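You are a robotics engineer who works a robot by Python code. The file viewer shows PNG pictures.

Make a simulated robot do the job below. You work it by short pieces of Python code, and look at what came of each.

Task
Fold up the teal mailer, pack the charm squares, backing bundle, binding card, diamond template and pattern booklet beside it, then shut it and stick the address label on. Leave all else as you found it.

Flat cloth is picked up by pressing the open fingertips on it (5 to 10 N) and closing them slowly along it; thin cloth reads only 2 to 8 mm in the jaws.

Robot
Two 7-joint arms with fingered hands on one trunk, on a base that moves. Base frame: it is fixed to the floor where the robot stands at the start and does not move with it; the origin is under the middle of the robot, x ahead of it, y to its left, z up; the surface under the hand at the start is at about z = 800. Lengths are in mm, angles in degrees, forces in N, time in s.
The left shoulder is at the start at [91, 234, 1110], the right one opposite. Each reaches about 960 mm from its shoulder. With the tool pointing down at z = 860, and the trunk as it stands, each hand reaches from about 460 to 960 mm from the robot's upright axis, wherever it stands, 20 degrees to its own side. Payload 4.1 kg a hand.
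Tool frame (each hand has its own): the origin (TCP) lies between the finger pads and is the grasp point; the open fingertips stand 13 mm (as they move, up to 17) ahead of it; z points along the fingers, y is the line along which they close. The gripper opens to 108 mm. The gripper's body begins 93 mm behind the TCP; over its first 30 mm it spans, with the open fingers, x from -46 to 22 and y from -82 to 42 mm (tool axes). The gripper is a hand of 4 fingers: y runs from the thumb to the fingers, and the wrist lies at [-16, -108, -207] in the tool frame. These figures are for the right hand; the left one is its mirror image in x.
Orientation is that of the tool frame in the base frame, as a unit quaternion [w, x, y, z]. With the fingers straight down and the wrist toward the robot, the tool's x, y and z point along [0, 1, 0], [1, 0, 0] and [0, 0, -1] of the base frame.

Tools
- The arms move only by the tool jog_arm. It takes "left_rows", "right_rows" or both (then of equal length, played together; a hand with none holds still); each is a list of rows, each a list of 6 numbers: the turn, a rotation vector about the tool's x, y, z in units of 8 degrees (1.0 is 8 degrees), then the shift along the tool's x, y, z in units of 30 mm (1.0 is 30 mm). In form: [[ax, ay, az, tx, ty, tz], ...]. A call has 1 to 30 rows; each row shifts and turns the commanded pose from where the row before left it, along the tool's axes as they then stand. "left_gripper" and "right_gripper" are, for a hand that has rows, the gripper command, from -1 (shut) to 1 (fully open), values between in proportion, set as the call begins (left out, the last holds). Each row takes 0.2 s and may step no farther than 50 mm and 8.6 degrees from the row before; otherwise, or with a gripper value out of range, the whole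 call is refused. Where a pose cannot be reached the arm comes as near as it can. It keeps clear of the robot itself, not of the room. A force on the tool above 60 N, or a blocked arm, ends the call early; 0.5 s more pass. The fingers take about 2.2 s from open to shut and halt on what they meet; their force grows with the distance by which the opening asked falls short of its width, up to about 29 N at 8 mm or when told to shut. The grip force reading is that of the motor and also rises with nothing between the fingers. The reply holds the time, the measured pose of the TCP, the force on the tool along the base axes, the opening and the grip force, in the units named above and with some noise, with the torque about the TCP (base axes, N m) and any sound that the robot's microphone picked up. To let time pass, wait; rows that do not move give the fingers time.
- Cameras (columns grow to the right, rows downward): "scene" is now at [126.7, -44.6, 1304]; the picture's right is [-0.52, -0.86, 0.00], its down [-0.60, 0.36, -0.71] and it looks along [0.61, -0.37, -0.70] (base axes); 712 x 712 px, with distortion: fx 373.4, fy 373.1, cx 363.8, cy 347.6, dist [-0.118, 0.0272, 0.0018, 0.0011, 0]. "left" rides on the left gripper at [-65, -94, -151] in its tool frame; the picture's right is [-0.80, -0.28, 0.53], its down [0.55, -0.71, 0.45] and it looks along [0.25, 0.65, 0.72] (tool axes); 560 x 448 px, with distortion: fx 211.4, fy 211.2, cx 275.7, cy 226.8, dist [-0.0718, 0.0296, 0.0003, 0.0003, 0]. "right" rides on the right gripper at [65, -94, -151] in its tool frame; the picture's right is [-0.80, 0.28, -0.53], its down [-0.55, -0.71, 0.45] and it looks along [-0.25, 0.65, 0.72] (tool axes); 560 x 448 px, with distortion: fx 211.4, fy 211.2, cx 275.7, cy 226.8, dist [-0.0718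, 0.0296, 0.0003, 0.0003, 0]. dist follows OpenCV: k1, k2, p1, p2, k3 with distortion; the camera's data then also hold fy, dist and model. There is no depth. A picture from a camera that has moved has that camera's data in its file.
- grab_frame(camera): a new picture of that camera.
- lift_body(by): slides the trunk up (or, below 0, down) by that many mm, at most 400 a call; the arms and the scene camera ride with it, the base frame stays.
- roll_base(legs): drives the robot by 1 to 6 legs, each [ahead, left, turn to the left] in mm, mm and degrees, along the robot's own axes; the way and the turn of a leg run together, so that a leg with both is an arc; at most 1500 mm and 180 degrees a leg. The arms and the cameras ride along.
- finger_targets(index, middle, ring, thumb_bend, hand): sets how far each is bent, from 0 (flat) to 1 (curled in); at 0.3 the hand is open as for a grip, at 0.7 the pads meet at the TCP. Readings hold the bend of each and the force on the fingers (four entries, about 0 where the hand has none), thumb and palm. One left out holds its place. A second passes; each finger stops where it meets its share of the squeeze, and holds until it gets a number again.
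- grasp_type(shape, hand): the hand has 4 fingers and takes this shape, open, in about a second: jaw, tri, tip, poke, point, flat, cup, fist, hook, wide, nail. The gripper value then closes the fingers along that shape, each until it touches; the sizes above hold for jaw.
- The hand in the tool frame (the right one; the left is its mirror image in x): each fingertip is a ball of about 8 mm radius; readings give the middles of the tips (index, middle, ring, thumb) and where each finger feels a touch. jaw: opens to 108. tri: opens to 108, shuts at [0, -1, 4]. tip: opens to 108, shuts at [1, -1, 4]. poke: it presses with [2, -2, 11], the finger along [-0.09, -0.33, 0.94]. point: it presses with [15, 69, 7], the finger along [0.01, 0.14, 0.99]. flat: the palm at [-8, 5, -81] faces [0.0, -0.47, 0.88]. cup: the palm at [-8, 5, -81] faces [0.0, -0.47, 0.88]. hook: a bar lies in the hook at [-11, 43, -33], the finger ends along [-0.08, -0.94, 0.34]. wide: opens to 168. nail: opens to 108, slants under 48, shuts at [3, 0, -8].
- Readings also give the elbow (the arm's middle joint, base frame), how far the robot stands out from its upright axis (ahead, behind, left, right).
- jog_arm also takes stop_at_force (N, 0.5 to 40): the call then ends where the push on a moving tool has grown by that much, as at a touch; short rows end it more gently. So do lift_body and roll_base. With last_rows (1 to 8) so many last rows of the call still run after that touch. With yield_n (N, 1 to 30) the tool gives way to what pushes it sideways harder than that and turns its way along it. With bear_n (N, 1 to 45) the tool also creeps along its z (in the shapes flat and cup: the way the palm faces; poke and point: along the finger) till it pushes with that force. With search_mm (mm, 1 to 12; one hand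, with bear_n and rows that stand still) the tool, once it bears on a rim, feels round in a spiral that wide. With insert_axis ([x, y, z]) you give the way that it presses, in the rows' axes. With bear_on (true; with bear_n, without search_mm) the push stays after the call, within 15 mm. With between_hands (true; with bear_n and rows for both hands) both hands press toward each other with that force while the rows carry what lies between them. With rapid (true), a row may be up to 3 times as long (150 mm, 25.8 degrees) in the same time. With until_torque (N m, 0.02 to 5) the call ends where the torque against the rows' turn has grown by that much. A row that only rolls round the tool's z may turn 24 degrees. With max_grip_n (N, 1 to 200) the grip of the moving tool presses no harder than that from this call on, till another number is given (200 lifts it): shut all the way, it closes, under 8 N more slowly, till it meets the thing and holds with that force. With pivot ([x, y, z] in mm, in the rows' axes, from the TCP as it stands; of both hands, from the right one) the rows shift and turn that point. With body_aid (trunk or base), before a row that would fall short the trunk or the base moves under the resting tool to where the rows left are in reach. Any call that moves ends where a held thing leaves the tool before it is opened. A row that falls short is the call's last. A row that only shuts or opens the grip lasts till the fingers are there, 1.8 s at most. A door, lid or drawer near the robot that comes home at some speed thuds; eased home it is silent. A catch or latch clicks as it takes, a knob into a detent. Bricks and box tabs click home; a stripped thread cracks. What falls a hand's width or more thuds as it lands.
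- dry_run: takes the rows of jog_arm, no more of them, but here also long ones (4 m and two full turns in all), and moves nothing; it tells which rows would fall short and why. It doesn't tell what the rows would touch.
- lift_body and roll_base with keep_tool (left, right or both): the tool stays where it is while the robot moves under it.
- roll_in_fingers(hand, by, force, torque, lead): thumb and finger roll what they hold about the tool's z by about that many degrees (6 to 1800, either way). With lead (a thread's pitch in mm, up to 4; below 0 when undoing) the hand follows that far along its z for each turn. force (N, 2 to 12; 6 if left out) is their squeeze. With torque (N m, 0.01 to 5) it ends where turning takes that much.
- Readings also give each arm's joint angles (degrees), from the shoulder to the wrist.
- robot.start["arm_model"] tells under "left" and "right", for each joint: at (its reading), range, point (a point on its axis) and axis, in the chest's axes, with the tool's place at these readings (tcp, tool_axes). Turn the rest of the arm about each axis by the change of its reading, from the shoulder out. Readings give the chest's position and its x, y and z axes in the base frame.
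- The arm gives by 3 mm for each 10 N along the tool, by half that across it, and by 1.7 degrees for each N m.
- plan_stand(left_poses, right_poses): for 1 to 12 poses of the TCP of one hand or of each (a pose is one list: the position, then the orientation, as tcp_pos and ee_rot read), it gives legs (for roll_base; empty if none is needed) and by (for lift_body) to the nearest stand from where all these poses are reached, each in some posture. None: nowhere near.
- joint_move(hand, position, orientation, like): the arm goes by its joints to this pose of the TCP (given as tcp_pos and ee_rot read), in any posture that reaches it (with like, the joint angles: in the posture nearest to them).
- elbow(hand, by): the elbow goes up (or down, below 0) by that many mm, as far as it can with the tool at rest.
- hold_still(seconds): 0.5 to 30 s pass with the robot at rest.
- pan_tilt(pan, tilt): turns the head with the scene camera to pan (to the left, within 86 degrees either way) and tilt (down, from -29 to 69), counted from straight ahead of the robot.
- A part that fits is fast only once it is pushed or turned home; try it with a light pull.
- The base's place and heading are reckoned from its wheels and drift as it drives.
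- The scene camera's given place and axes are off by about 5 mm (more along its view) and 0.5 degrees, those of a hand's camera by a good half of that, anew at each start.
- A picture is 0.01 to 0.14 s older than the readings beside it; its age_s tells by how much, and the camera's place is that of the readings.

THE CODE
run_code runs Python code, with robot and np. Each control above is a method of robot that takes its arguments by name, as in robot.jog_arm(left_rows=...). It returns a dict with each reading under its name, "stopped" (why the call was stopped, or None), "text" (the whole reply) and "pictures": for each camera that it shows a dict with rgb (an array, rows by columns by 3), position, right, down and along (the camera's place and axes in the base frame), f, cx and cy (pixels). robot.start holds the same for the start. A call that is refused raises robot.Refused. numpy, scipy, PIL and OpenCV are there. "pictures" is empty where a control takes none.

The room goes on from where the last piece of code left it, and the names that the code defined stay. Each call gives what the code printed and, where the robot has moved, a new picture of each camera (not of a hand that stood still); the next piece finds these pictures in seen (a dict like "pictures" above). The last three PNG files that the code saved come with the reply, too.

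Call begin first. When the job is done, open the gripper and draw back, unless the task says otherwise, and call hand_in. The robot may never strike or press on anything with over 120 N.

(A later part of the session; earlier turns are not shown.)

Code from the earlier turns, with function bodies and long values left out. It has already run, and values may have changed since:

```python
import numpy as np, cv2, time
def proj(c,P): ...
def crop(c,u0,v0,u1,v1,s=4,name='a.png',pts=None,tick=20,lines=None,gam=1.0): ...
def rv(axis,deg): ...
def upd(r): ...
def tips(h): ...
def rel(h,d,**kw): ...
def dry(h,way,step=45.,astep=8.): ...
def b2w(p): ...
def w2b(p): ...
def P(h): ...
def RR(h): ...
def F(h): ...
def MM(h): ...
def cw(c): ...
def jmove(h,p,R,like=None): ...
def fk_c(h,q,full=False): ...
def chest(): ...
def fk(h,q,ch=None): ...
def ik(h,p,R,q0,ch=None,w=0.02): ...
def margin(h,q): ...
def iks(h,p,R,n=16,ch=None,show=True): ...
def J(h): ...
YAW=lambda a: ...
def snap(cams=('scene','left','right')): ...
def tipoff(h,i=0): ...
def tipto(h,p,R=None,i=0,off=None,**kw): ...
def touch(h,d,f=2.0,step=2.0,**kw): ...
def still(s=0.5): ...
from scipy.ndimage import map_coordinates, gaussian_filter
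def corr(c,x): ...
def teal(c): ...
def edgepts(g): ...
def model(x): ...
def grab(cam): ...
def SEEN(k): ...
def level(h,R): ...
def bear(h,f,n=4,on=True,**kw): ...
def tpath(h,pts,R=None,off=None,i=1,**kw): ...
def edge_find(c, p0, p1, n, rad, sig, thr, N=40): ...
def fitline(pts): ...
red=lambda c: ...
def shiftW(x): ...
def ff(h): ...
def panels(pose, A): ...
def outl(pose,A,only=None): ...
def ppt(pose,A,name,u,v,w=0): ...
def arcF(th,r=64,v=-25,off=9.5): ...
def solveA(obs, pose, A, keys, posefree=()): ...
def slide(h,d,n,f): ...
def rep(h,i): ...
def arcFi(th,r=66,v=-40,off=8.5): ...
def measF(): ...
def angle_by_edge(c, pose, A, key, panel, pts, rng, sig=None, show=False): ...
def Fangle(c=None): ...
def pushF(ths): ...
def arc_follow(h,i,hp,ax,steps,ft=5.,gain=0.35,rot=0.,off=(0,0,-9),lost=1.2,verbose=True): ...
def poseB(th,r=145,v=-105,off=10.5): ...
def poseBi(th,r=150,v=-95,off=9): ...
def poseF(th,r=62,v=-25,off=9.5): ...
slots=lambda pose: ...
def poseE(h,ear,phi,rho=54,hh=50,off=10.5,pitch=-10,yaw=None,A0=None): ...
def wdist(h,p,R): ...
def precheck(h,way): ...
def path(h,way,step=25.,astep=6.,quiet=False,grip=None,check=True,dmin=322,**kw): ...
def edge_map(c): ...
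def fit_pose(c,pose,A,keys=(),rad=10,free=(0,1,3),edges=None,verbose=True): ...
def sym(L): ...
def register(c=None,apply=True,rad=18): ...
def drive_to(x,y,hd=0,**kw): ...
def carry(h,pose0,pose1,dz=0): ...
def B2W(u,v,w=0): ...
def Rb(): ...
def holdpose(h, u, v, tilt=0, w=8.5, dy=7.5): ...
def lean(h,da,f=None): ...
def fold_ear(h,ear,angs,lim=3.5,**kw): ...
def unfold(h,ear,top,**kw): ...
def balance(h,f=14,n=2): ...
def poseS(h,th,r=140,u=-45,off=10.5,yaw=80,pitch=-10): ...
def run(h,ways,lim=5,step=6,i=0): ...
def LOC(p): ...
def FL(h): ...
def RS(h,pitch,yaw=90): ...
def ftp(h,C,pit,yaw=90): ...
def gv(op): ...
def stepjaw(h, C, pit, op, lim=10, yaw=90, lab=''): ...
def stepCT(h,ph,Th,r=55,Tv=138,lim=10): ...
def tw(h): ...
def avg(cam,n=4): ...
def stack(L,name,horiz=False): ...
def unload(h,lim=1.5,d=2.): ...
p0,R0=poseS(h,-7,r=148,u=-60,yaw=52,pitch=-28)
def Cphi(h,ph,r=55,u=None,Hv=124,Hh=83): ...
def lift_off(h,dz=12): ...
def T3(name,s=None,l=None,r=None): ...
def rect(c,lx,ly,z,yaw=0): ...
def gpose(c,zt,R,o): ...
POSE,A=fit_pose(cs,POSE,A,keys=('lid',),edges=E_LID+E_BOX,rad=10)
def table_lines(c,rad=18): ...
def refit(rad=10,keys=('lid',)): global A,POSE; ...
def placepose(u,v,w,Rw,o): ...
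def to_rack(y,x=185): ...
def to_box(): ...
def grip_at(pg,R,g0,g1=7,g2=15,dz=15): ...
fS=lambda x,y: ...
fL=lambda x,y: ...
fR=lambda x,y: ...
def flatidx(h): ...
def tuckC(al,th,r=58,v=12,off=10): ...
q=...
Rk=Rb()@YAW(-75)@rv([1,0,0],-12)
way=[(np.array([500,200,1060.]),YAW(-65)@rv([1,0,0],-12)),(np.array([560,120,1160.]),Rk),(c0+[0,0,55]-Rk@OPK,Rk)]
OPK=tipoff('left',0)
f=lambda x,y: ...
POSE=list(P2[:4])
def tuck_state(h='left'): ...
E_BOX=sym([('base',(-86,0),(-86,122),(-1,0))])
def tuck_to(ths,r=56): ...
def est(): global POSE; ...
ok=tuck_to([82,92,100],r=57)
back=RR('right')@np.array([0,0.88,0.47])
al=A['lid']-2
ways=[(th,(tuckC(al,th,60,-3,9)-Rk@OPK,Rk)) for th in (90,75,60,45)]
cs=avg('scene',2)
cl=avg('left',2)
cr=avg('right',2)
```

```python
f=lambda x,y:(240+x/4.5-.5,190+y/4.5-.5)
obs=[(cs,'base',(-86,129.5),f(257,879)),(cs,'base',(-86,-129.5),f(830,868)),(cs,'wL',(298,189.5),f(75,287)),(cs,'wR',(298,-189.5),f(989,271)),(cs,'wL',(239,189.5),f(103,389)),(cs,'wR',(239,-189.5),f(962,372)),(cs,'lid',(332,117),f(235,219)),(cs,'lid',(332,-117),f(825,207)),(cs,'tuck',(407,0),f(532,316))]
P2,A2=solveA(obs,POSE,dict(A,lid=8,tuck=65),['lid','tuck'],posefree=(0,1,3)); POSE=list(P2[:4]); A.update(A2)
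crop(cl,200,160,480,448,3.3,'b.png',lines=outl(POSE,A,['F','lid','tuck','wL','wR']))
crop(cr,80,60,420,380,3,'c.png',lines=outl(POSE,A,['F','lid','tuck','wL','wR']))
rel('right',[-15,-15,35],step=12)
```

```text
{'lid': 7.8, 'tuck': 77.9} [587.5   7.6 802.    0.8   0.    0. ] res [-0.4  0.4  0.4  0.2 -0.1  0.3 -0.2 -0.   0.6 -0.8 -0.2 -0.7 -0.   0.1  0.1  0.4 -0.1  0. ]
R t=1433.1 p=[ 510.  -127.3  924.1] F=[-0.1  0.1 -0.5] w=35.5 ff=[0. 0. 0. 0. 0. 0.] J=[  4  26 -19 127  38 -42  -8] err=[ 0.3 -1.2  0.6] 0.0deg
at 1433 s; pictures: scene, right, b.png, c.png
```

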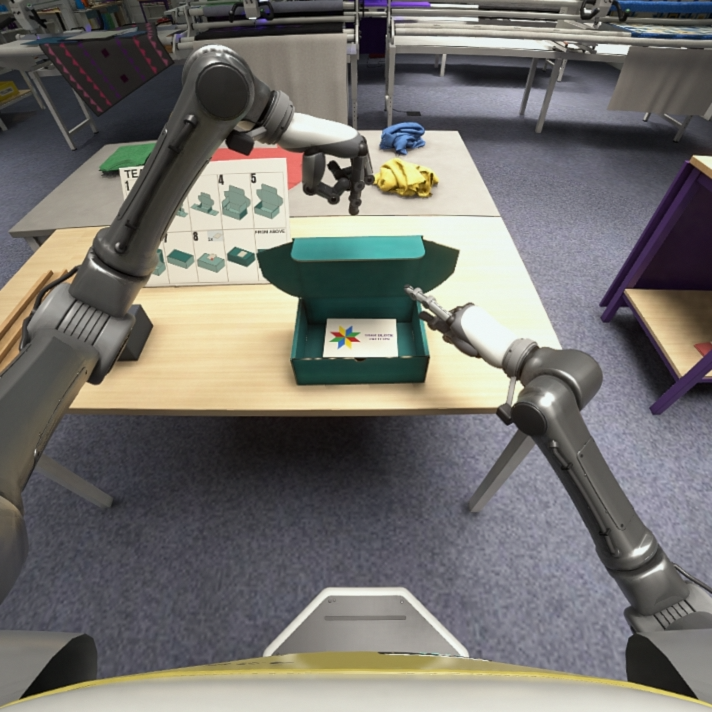

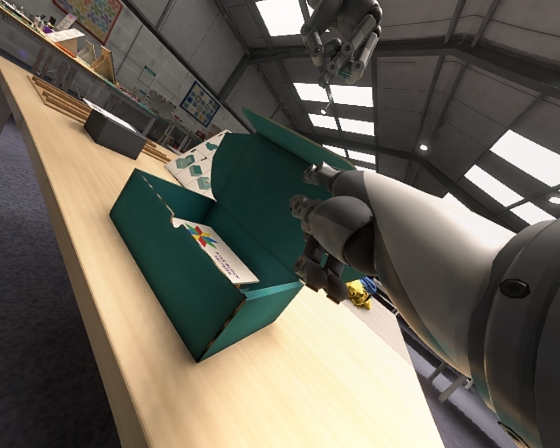

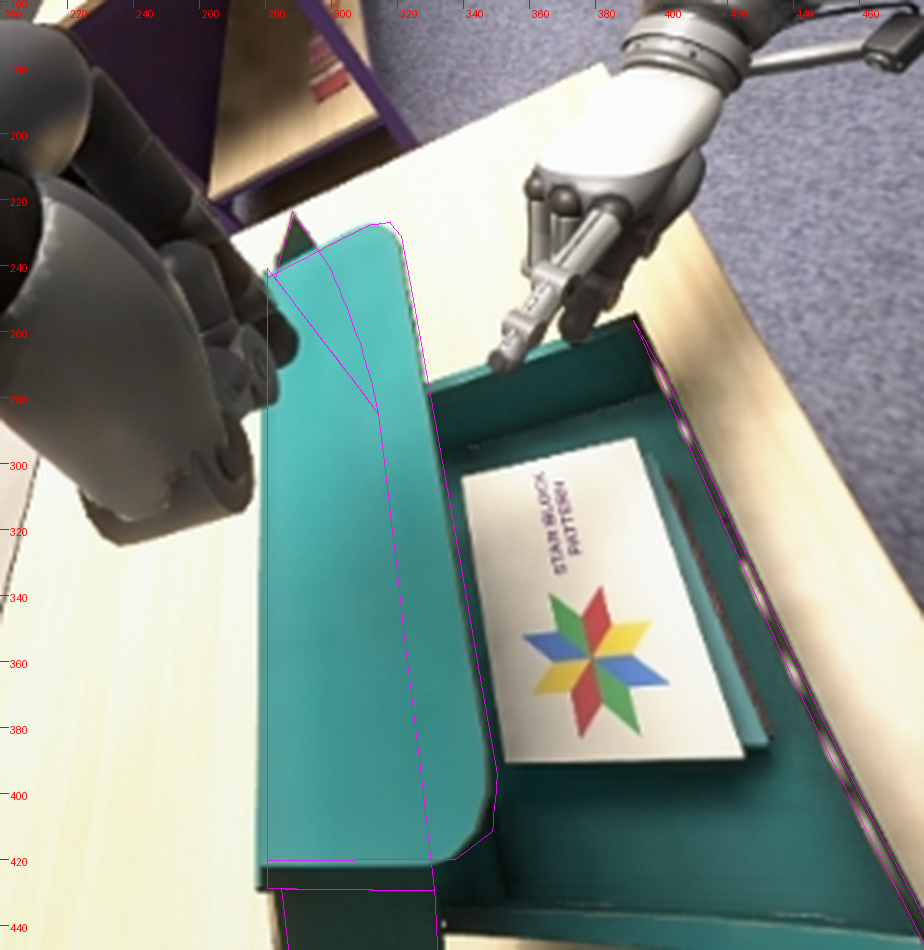

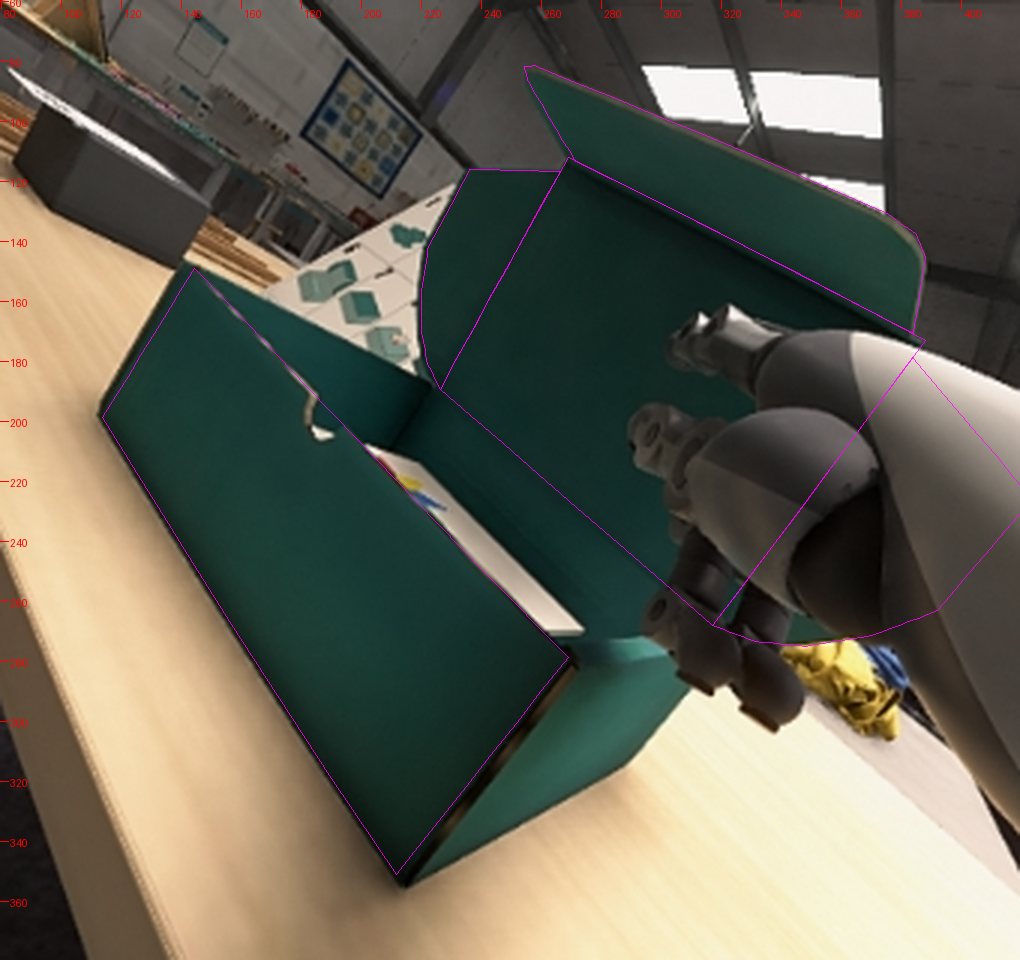

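```python
def lidC(al,s,v,off): 
    a=np.radians(al); return B2W(84-s*np.sin(a)+off*np.cos(a),v,84+s*np.cos(a)+off*np.sin(a))
o=tipoff('right',0); Rs=Rb()@YAW(38)@rv([1,0,0],-38)
path('left',[(P('left')+[-60,60,0],None)],step=20)
path('right',[(B2W(0,-45,205)-Rs@o,Rs),(lidC(12,130,-3,-8)-Rs@o,Rs)],step=12,stop_at_force=4)
ok=run('right',[(al,(lidC(al,132,-3,-8)-Rs@o,Rs)) for al in (4,-4,-12,-20,-26)],lim=5,step=5)
still(1.0)
run('right',[(al,(lidC(al,132,-3,-8)-Rs@o,Rs)) for al in (-15,-5,8)],lim=5,step=8)
path('right',[(B2W(0,-45,205)-Rs@o,Rs),(B2W(-50,-130,215)-Rs@o,Rs)],step=15)
E_W=sym([('w',(239,189.5),(298,189.5),(0,1)),('w',(298,189.5),(323,117),(1,0.3)),('w',(213,176),(239,189.5),(-0.46,0.89)),('w',(190,157),(213,176),(-0.64,0.77))])
cs=avg('scene',2); P2,A2=fit_pose(cs,POSE,dict(A,lid=-8),keys=('lid',),edges=E_W+E_BOX,rad=12)
crop(cs,230,170,500,410,4,'a.png',lines=outl(P2,A2,['F','lid','tuck','wL','wR']))
```

```text
L t=1434.5 p=[ 525.8   75.5 1142.6] F=[-0.9 -0.9  0.4] w=0.0 ff=[0.  0.  0.  0.  0.1 0. ] J=[ 52  36 -16 117  83 -88  -5] err=[-1.5  0.2  1.4] 0.0deg
R t=1440.2 p=[593.9 -45.8 924.4] F=[ 0.6 -0.3  0.6] w=35.5 ff=[0.  0.  0.1 0.  0.1 0.1] J=[ 16  13 -22 113  27 -46  -5] err=[-0.7  0.3 -2.1] 0.5deg
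4 [ 654.8    5.7 1017.6] [-0.7 -0.3 -0.5] [0.4 0.1 0.  0.1 0.  0.1] [0.  0.  0.  0.  0.  0.1]
-4 [ 671.3    5.5 1017.3] [ 0.   0.6 -0.2] [0.4 0.  0.  0.  0.  0. ] [0.1 0.  0.1 0.  0.  0. ]
-12 [ 692.5    7.3 1017.4] [-1.6 -0.3  0.3] [1.  0.1 0.1 0.  0.  0.1] [0.1 0.  0.  0.  0.  0. ]
-20 [ 708.8    7.1 1014.2] [-1.3 -0.2  0.2] [1.2 0.  0.  0.  0.1 0. ] [0.  0.  0.1 0.1 0.  0.1]
-26 [ 722.4    4.2 1009.7] [-0.8 -1.3  1.8] [1.3 0.  0.  0.1 0.  0. ] [0.1 0.1 0.1 0.1 0.  0. ]
-15 [ 699.7    7.5 1015.9] [-0.7 -0.6  0.8] [0.4 0.  0.  0.  0.  0.1] [0.  0.  0.  0.  0.1 0. ]
-5 [ 678.     3.7 1018.9] [ 0.7 -0.2  0. ] [0.  0.1 0.  0.  0.  0. ] [0.1 0.  0.1 0.1 0.1 0.1]
8 [ 645.2    4.8 1015.4] [-0.4  0.4  0.2] [0. 0. 0. 0. 0. 0.] [0.1 0.  0.  0.  0.1 0. ]
R t=1454.7 p=[ 497.4 -173.1  931.8] F=[ 0.6 -0.  -0.3] w=35.4 ff=[0.  0.1 0.  0.  0.  0. ] J=[  1  30 -14 131  41 -44  -7] err=[ 0.   1.4 -0.2] 0.3deg
fit [594.    6.1 802.    0.8] {'lid': -7.5} 46 / 74 med 0.12
at 1455 s; pictures: scene, right, left, a.png
```

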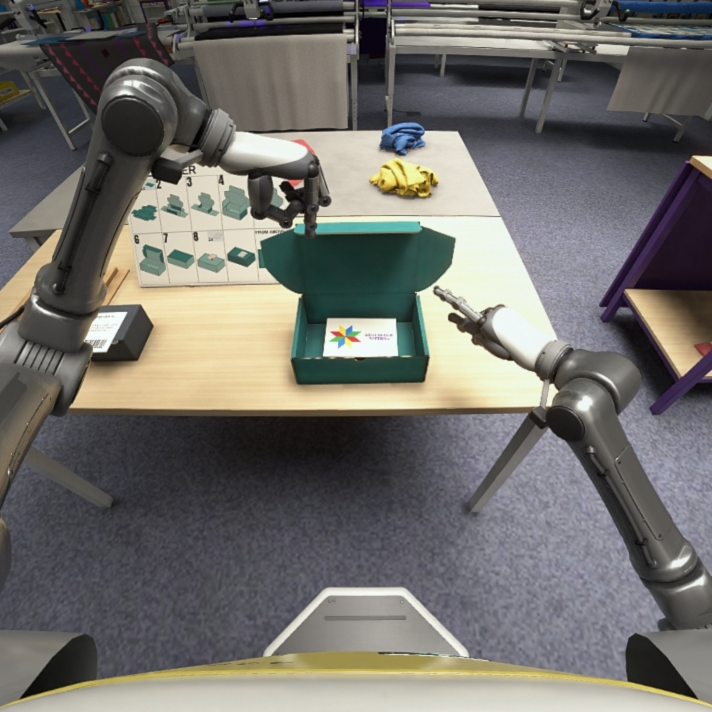

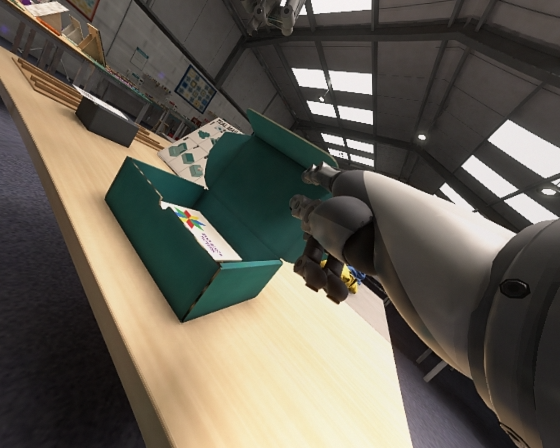

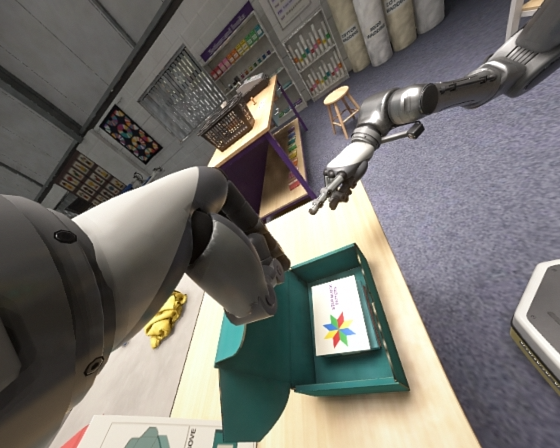

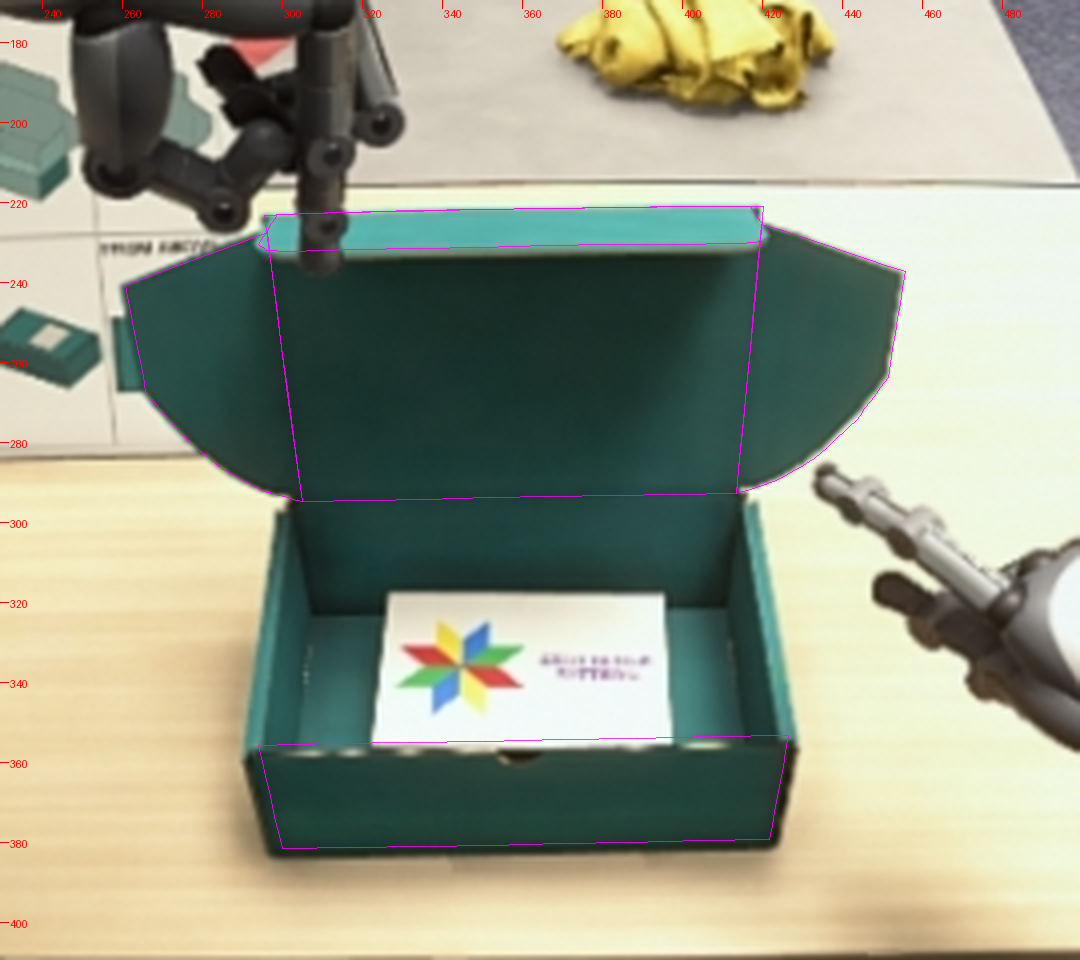

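```python
o=tipoff('right',0)
path('right',[(np.array([450,-330,930.]),YAW(60)@rv([1,0,0],-20))],step=20)
path('left',[(np.array([440,90,1060.]),YAW(-55)@rv([1,0,0],-20))],step=20)
drive_to(40,5); register(avg('scene',2))
cs=avg('scene',2); A.update(B=87,lid=-4.5,F=90.5); POSE=[589.7,6.5,802,0.8]
P2,A2=fit_pose(cs,POSE,A,keys=('lid',),edges=E_W,rad=8,free=(1,3))
crop(cs,220,190,520,480,3.5,'a.png',lines=outl(P2,A2,['F','B','lid','tuck','wL','wR','oL','oR']),tick=10)
```

```text
R t=1457.7 p=[ 447.9 -331.   930.8] F=[ 0.2 -0.8  0.1] w=35.4 ff=[0.1 0.1 0.1 0.  0.1 0. ] J=[  2  63  -2 121  97 -54 -37] err=[-2.1 -1.   0.8] 0.4deg
L t=1459.6 p=[ 439.9   90.7 1056.9] F=[-0.8 -0.2  0.1] w=0.0 ff=[0.1 0.1 0.  0.  0.1 0. ] J=[ 27  29 -16 144  52 -88  12] err=[-0.1  0.7 -3.1] 0.2deg
robot at [34.8  5.8] -0.1
register 60 33 [0.4, 0.06, -0.01] med 0.28
fit [589.7   7.2 802.   -5.8] {'lid': 10.9} 3 / 44 med 0.15
at 1461 s; pictures: scene, right, left, a.png
```

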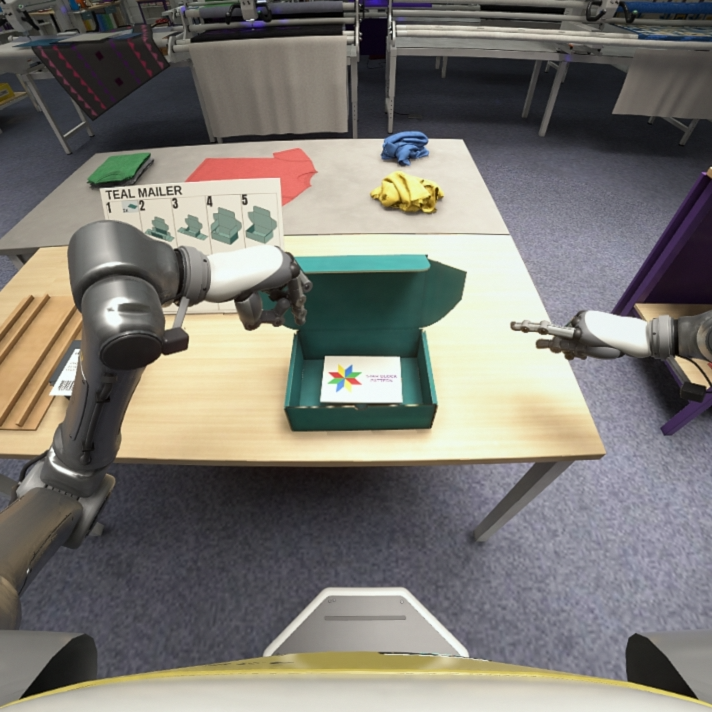

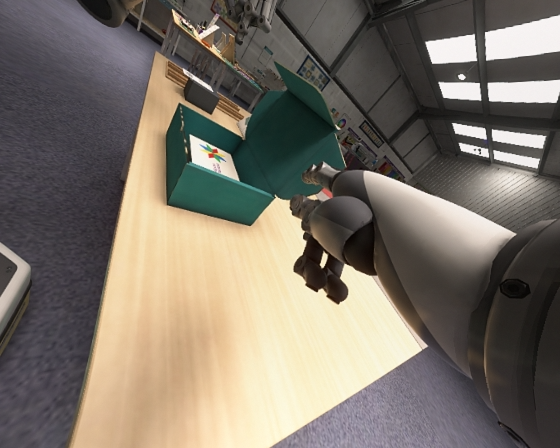

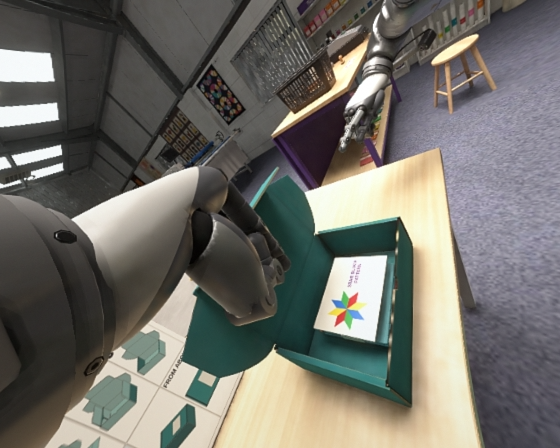

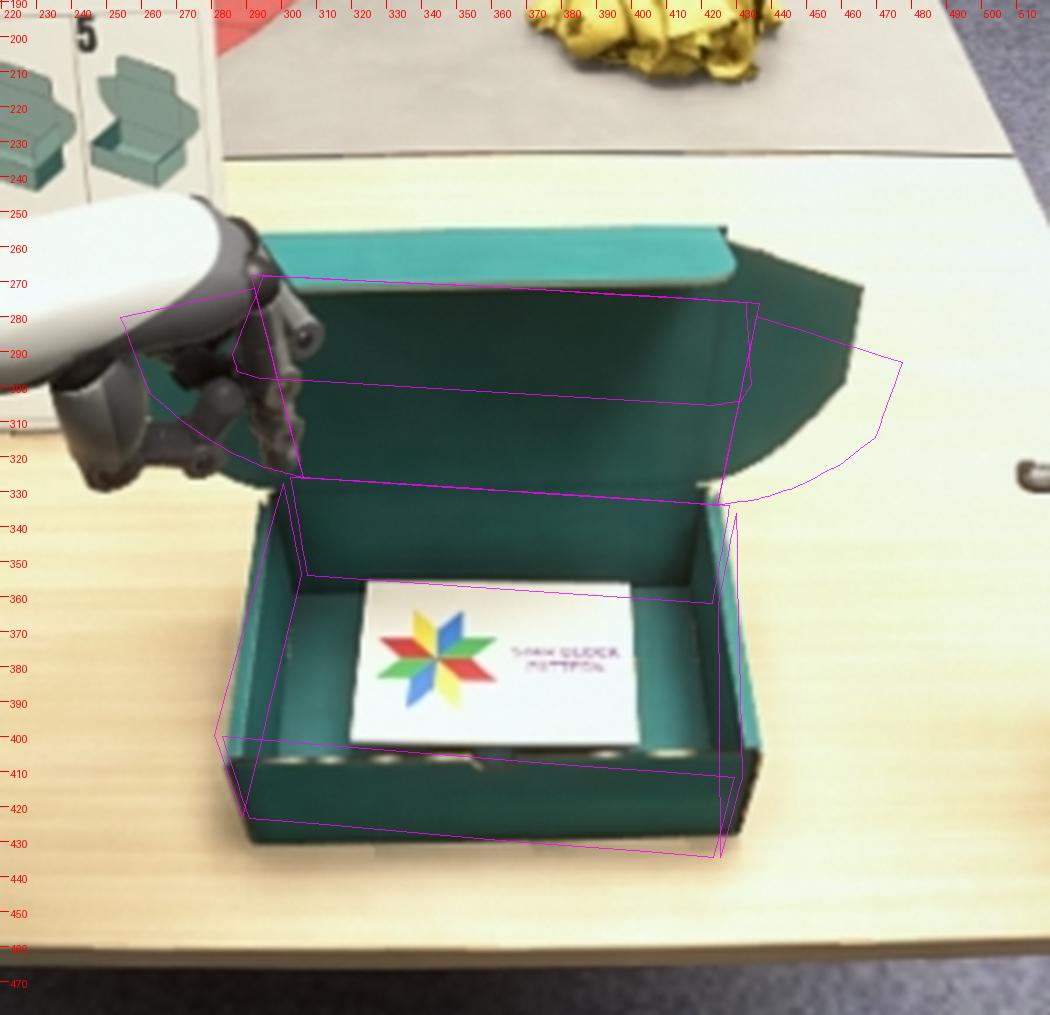

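```python
f=lambda x,y:(220+x/3.5-.5,190+y/3.5-.5)
obs=[(cs,'base',(-86,129.5),f(250,844)),(cs,'base',(-86,-129.5),f(738,836)),(cs,'wR',(298,-189.5),f(864,287)),(cs,'wR',(239,-189.5),f(846,381)),(cs,'lid',(332,-117),f(727,227)),(cs,'lid',(168,-117),f(697,484)),(cs,'tuck',(407,0),f(500,285))]
P2,A2=solveA(obs,POSE,A,['B','lid','tuck'],posefree=(0,1,3)); POSE=list(P2[:4]); A.update(A2)
cl=avg('left',2); cr=avg('right',2); NM=['F','B','lid','tuck','wL','wR','oL','oR']
crop(cl,170,150,430,420,3.7,'b.png',lines=outl(POSE,A,NM)); crop(cr,150,50,360,240,5,'c.png',lines=outl(POSE,A,NM))
```

```text
{'B': 85.2, 'lid': -1.8, 'tuck': 79.2} [590.4   6.5 802.    0.4   0.    0. ] res [ 0.8 -0.1  1.   0.1  0.7 -0.4  0.4 -0.1  0.9 -0.3  0.7 -0.1 -3.7  0.1]
at 1461 s; pictures: b.png, c.png
```

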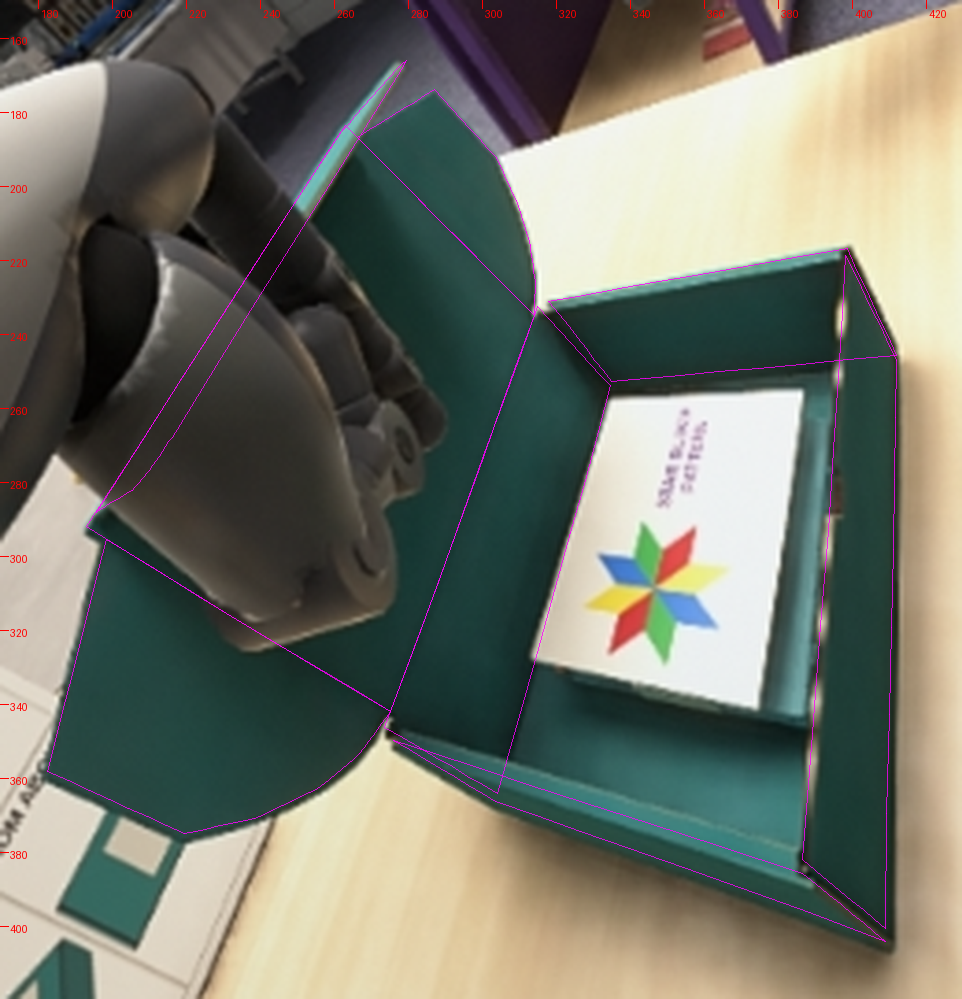

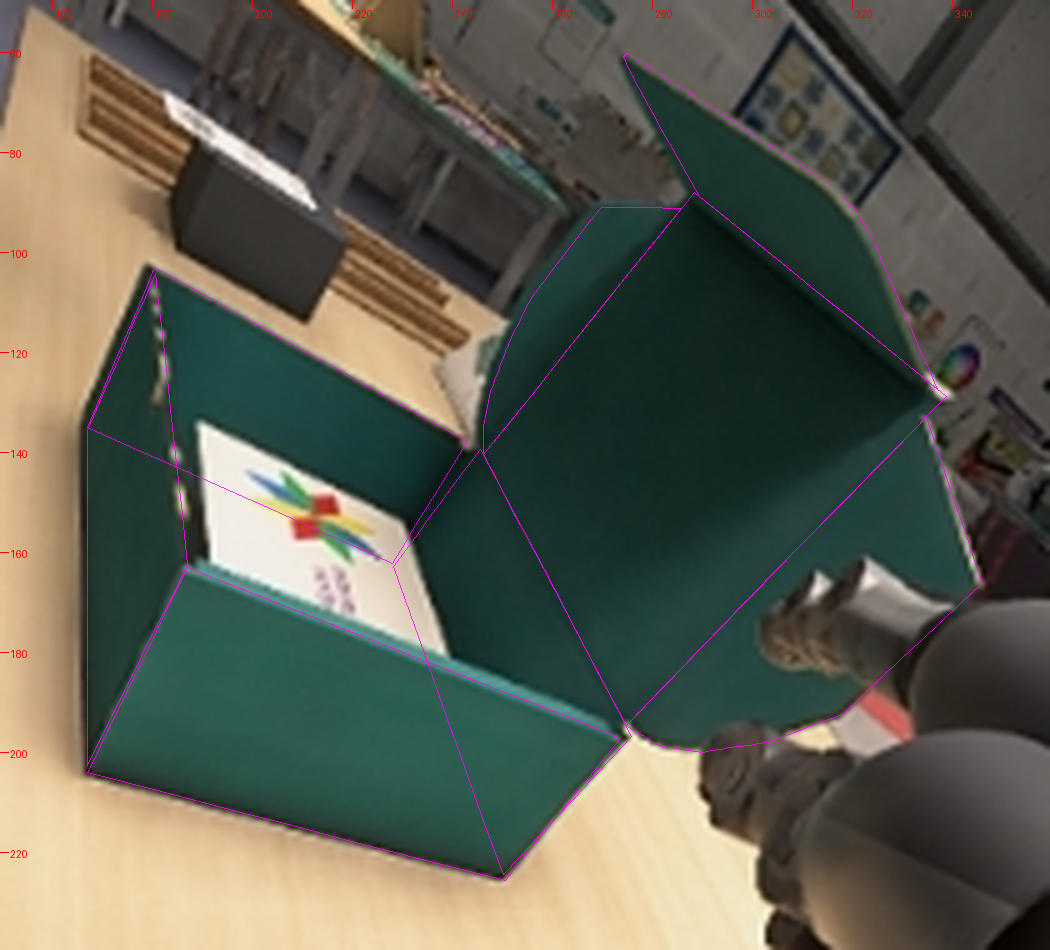

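```python
def presswall(h,f=20,u=-45):
    s=-1 if h=='left' else 1   # presses the opposite wall
    Rp=Rb()@YAW(s*22)@rv([1,0,0],-22); o=tipoff(h,0); pp=B2W(u,s*124.3,104)-Rp@o
    path(h,[(pp+[-25,-s*70,45],Rp),(pp,Rp)],step=15,astep=5,stop_at_force=6)
    touch(h,[0,0,-16],f=3,step=1.2); print(LOC(tips(h))[0],tw(h)[0]); bear(h,f,n=6); print(LOC(tips(h))[0],tw(h)[0])
presswall('left')
def poseW(h,th,d=52,s_=56,off=10,yaw=None,pitch=-10,A0=None):
    s=1 if h=='left' else -1; n='wL' if s>0 else 'wR'; B=dict(A0 or A); B[n]=th
    p=ppt(POSE,B,n,168+s_,s*(117+d),-off)
    if yaw is None: yaw=np.interp(th,[0,90,135],[97,90,84])
    R=Rb()@YAW(-s*yaw)@rv([1,0,0],pitch); return p-R@tipoff(h,0),R
p0,R0=poseW('right',-14)
way=[(p0+[-60,-110,25],YAW(85)@rv([1,0,0],-12)),(p0+[8,-60,5],R0),(p0,R0)]
q=J('right')
for w in way+[poseW('right',60),poseW('right',125)]:
    q,e=ik('right',w[0],w[1],q); print(np.round(q),round(e,1),round(margin('right',q)),round(wdist('right',*w)))
```

```text
Traceback (most recent call last):
  File "code159", line 6, in <module>
    presswall('left')
    ~~~~~~~~~^^^^^^^^
  File "code159", line 4, in presswall
    path(h,[(pp+[-25,-s*70,45],Rp),(pp,Rp)],step=15,astep=5,stop_at_force=6)
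    ~~~~^^^^^^^^^^^^^^^^^^^^^^^^^^^^^^^^^^^^^^^^^^^^^^^^^^^^^^^^^^^^^^^^^^^^
RuntimeError: wrist too near: 304
at 1461 s; pictures: none, as the robot has not moved
```

```python
path('left',[(np.array([545,20,985.]),None)],step=20,dmin=315)
presswall('left')
def poseW(h,th,d=52,s_=56,off=10,yaw=None,pitch=-10,A0=None):
    s=1 if h=='left' else -1; n='wL' if s>0 else 'wR'; B=dict(A0 or A); B[n]=th
    p=ppt(POSE,B,n,168+s_,s*(117+d),-off)
    if yaw is None: yaw=np.interp(th,[0,90,135],[97,90,84])
    R=Rb()@YAW(-s*yaw)@rv([1,0,0],pitch); return p-R@tipoff(h,0),R
p0,R0=poseW('right',-14)
way=[(p0+[-60,-110,25],YAW(85)@rv([1,0,0],-12)),(p0+[8,-60,5],R0),(p0,R0)]
q=J('right')
for w in way+[poseW('right',60),poseW('right',125)]:
    q,e=ik('right',w[0],w[1],q); print(np.round(q),round(e,1),round(margin('right',q)),round(wdist('right',*w)))
```

```text
L t=1463.0 p=[543.9  21.1 985.3] F=[-0.6 -0.1  0. ] w=0.0 ff=[0.1 0.  0.1 0.  0.1 0. ] J=[ 22  21 -31 138  35 -81   8] err=[-1.1  1.1  0.3] 0.0deg
L t=1470.0 p=[ 544.4 -115.4  909. ] F=[ 0.4 -0.1 -0.4] w=0.0 ff=[0.1 0.  0.  0.1 0.  0.1] J=[ 28   8 -66 115 -20 -83  56] err=[-0.4 -1.   0.9] 0.2deg
   STOP: stopped in row 14 (left hand): the force on the tool changed by as much as was asked; the commanded pose now lies on the row's line, as far along as the tool got
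L t=1473.2 p=[ 545.2 -115.   896.4] F=[-0.4 -0.1  0.9] w=0.0 ff=[1.  0.  0.  0.  0.  0.1] J=[ 27   8 -66 114 -21 -81  57] err=[0.8 0.4 3.4] 0.0deg
[ -44.6 -124.9   92.2] [-2.2, -1.8, 9.3]
L t=1474.6 p=[ 544.3 -114.4  894.6] F=[-3.3  1.1 20.4] w=0.0 ff=[20.4  0.   0.1  0.   0.   0.1] J=[ 27   8 -66 113 -22 -80  57] 
[ -45.5 -124.3   90.5] [1.2, 2.9, 12.2]
[ 37.  51. -15.  77. 103. -89. -69.] 0.0 26 640
[ 57.  38. -24.  46.  96. -98. -88.] 0.0 17 710
[ 52.  36. -24.  59.  96. -93. -78.] 0.0 22 687
[ 38.  43. -20.  87.  96. -87. -61.] 0.0 28 607
[ 34.  41. -21.  99.  88. -80. -47.] 0.0 35 560
at 1475 s; pictures: scene, left
```

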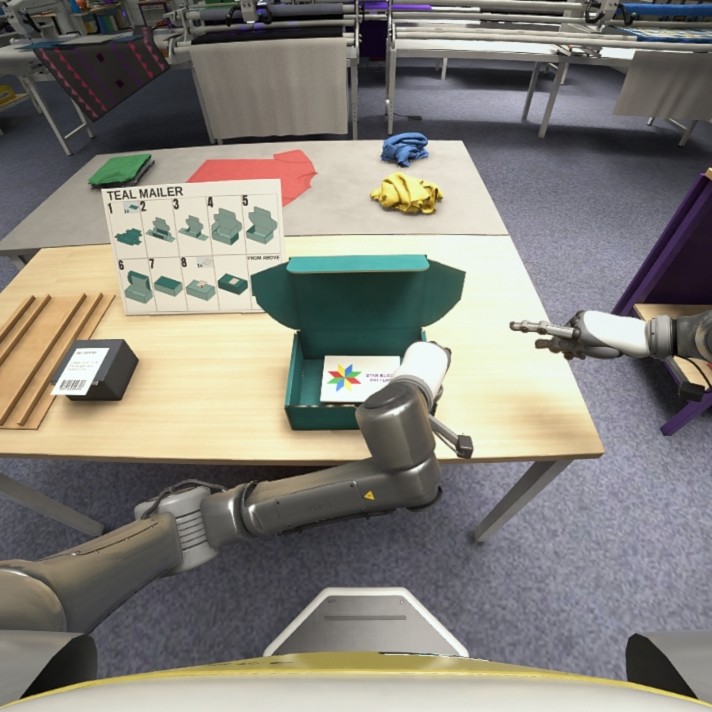

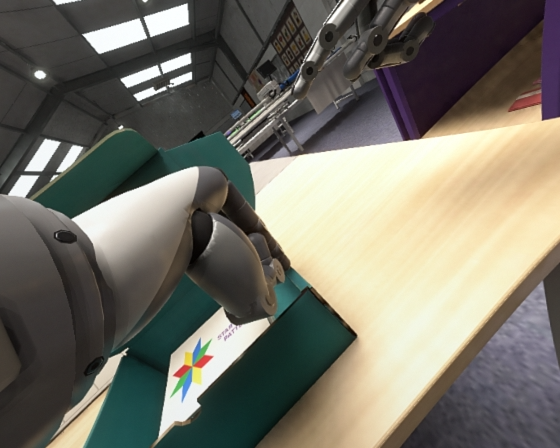

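```python
h='right'
p0,R0=poseW(h,-10,yaw=92)
way=[(p0+[-70,-85,20],YAW(80)@rv([1,0,0],-12)),(p0+[0,-40,5],R0),(p0,R0)]
path(h,way,step=15,stop_at_force=3); print(LOC(tips(h))[0])
def Aflex(th): # the lid gives forward under the push
    c=np.cos(np.radians(th)); k=min(1,max(th,0)/20.); return dict(A,B=A['B']+k*(90-A['B'])*max(c,0)**.5,lid=A['lid']+k*9*c)
ok=run(h,[(th,poseW(h,th,yaw=np.interp(th,[0,90],[92,90]),A0=Aflex(th))) for th in (2,10,20,32,46,60)],lim=6,step=5)
cs=avg('scene',2); cl=avg('left',2); cr=avg('right',2); B_=dict(Aflex(60),wR=60)
crop(cs,330,230,520,400,5,'a.png',lines=outl(POSE,B_,['lid','tuck','wR'])); crop(cl,100,90,380,320,3.5,'b.png',lines=outl(POSE,B_,['lid','tuck','wR']))
```

```text
R t=1484.2 p=[ 723.7 -256.9  894.6] F=[-0.1 -0.4 -0.6] w=35.4 ff=[0.1 0.  0.1 0.  0.1 0.1] J=[ 47  42 -26  70  98 -87 -70] err=[-0.8 -0.3  0.2] 0.2deg
[ 115.6 -166.6  137. ]
2 [ 696.  -163.7  941.5] [0.6 0.3 0.2] [0.2 0.1 0.  0.  0.1 0. ] [20.   0.   0.1  0.   0.   0.1]
10 [ 682.8 -163.3  940.5] [1.3 0.3 0. ] [0.9 0.  0.1 0.1 0.  0. ] [20.2  0.   0.   0.   0.   0. ]
20 [ 662.9 -164.1  940.1] [ 1.5 -0.6 -0.7] [2. 0. 0. 0. 0. 0.] [20.3  0.   0.   0.   0.   0. ]
32 [ 653.2 -162.6  937.6] [ 1.9 -2.7 -0.1] [2.9 0.1 0.1 0.1 0.  0.1] [19.6  0.   0.1  0.1  0.   0. ]
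46 [ 645.6 -153.5  937.9] [ 2.1 -2.6 -1.2] [3.1 0.1 0.  0.1 0.  0. ] [17.8  0.1  0.   0.   0.1  0.1]
60 [ 639.8 -146.5  936.9] [ 2.1 -3.4 -1. ] [3.1 0.1 0.  0.1 0.  0. ] [20.4  0.1  0.   0.   0.1  0.1]
at 1491 s; pictures: scene, right, a.png, b.png
```

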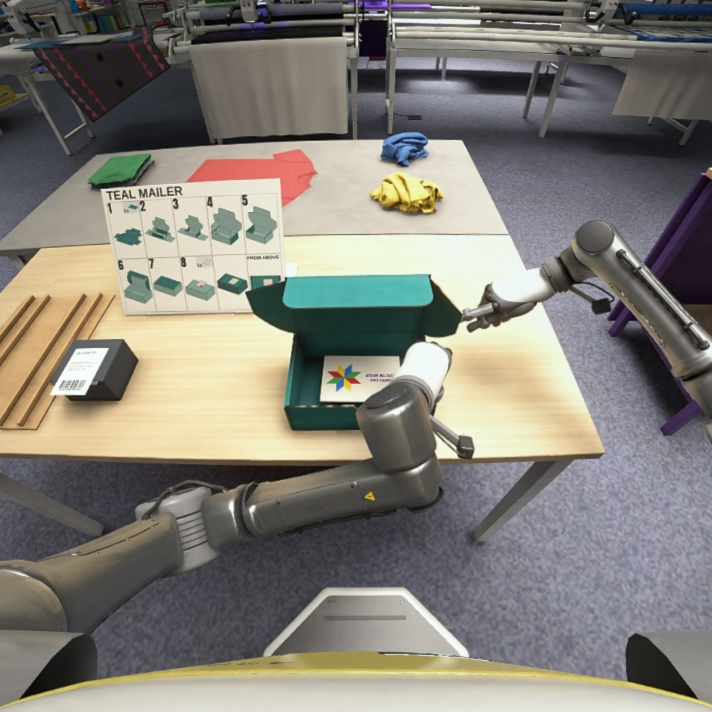

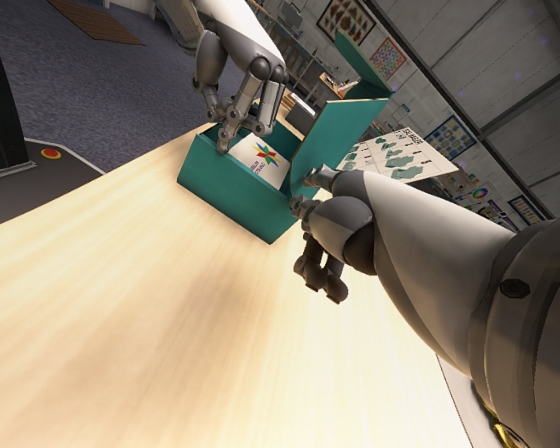

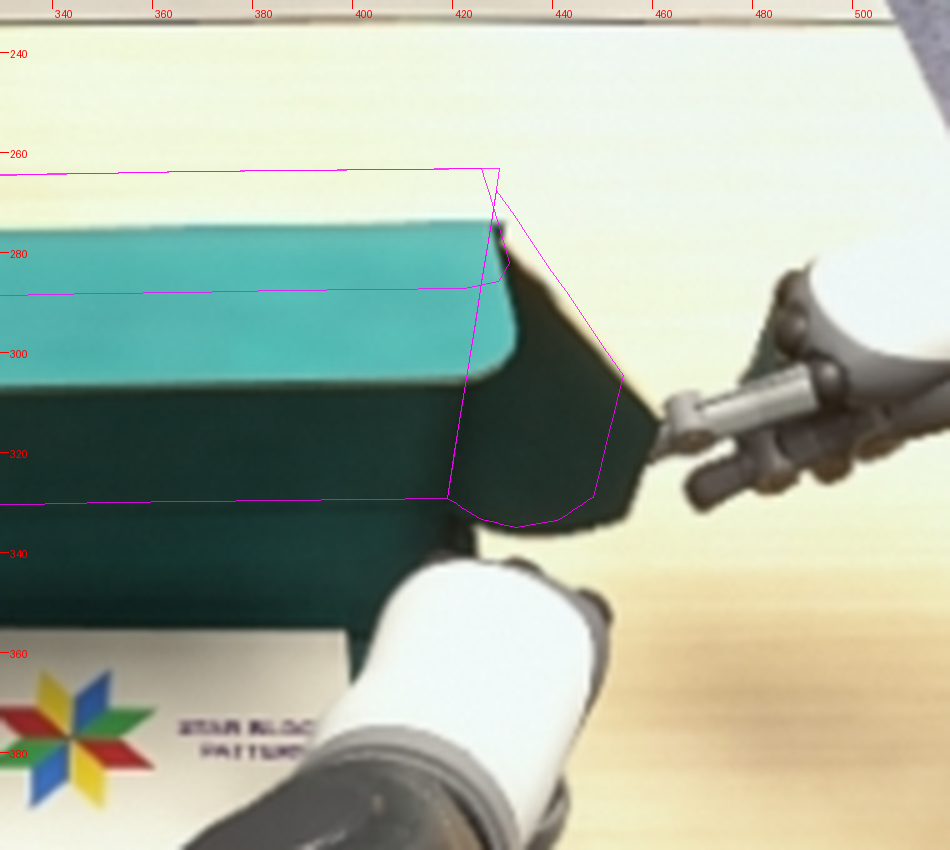

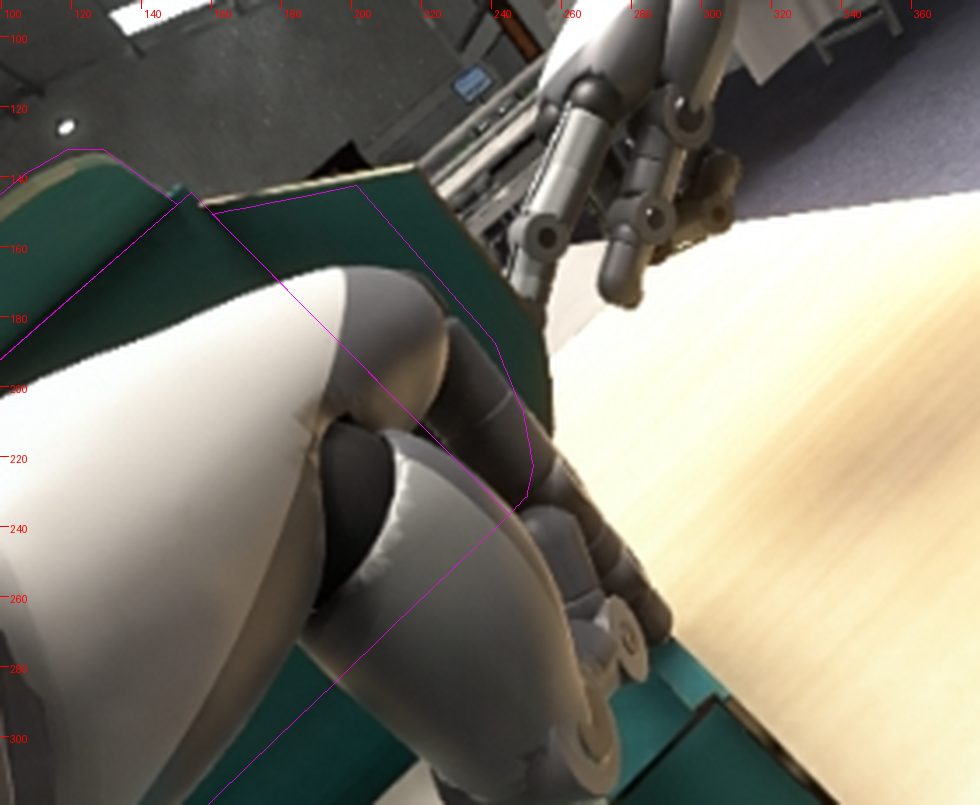

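```python
def lid_from_scene(c=None,Bw=None,v=(-60,0,60)):
    c=c or grab('scene'); R_=red(c); al=np.arange(-30,70,0.25); out=[]
    for vv in v:
        pts=np.array([ppt(POSE,dict(A,B=Bw or A['B'],lid=a),'lid',333,vv,-1) for a in al]); uv=proj(c,pts)
        pr=map_coordinates(R_,[uv[:,1],uv[:,0]],order=1); k=np.where((pr[:-1]>165)&(pr[1:]<=165))[0]
        if len(k): out.append(al[k[-1]] if False else al[k[np.argmax([np.mean(pr[j+1:j+30]<165) for j in k])]])
    return float(np.median(out)) if out else None
def wing_state(h):
    s=1 if h=='left' else -1; Rl,tl,_=panels(POSE,A)['lid']; q=Rl.T@(tips(h)[0]-tl)
    dv=s*q[1]-117; L=np.hypot(dv,q[2]); th=np.degrees(np.arctan2(q[2],dv)+np.arcsin(9/L))
    print('   lid %.1f wing %.1f d %.1f s %.1f'%(A['lid']+A['B']-90,th,np.sqrt(L*L-81),q[0]-168)); return th
A['B']=90.; A['lid']=lid_from_scene(cs); wing_state(h)
f=lambda x,y:(330+x/5-.5,230+y/5-.5)
_,A2=solveA([(cs,'lid',(332,-117),f(505,223)),(cs,'wR',(298,-189.5),f(662,427)),(cs,'wR',(239,-189.5),f(626,517))],POSE,dict(A,wR=50),['lid','wR'])
```

```text
lid 10.0 wing 47.4 d 43.9 s 56.3
{'lid': 9.8, 'wR': 48.1} [590.4   6.5 802.    0.4   0.    0. ] res [ 0.9  0.4 -0.  -0.9 -0.2  0.6]
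at 1491 s; pictures: none, as the robot has not moved
```

```python
def wing_to(h,ths,d=50,s_=56):
    for th in ths:
        ok=run(h,[(th,poseW(h,th,d=d,s_=s_,off=9,yaw=np.interp(th,[0,90,135],[92,90,84])))],lim=6,step=5)
        l=lid_from_scene()
        if l is not None: A['lid']=l
        wing_state(h)
        if not ok: return False
    return True
wing_to(h,[58,70,82,94,105,114,122])
cs=avg('scene',2); B_=dict(A,wR=122); crop(cs,330,230,520,400,5,'a.png',lines=outl(POSE,B_,['lid','tuck','wR']))
```

```text
58 [ 629.1 -144.4  938.6] [ 2.  -0.9  1. ] [2.6 0.  0.  0.  0.1 0. ] [20.2  0.   0.1  0.   0.1  0.1]
   lid 10.5 wing 56.9 d 48.9 s 60.1
70 [ 619.8 -134.6  934.2] [ 2.  -1.3  0.7] [2.2 0.1 0.  0.  0.  0. ] [20.   0.   0.1  0.   0.1  0. ]
   lid 10.8 wing 72.0 d 50.9 s 57.7
82 [ 616.1 -127.5  931.3] [ 1.2 -1.4  0.4] [2.1 0.  0.  0.  0.  0. ] [19.8  0.1  0.   0.   0.   0. ]
   lid 10.8 wing 80.7 d 51.9 s 55.6
94 [ 615.8 -115.5  930. ] [-0.1 -2.7  1.1] [2.  0.1 0.  0.1 0.  0.1] [20.4  0.   0.1  0.   0.   0. ]
   lid 8.2 wing 94.2 d 52.0 s 52.1
105 [ 617.  -106.8  934.4] [ 0.5 -0.6 -0.4] [0.7 0.  0.  0.  0.  0. ] [0.  0.  0.  0.  0.  0.1]
   lid 5.0 wing 103.3 d 53.1 s 53.3
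114 [619.9 -97.2 937. ] [ 0.2 -1.1 -1. ] [1.3 0.  0.  0.  0.  0. ] [0.1 0.1 0.  0.1 0.  0. ]
   lid 4.2 wing 114.1 d 52.1 s 54.9
122 [624.4 -91.  937.6] [ 0.3 -1.   0.3] [1.1 0.  0.1 0.1 0.  0.1] [0.  0.  0.  0.  0.1 0.1]
   lid 3.8 wing 122.4 d 50.1 s 54.8
at 1499 s; pictures: scene, right, left, a.png
```

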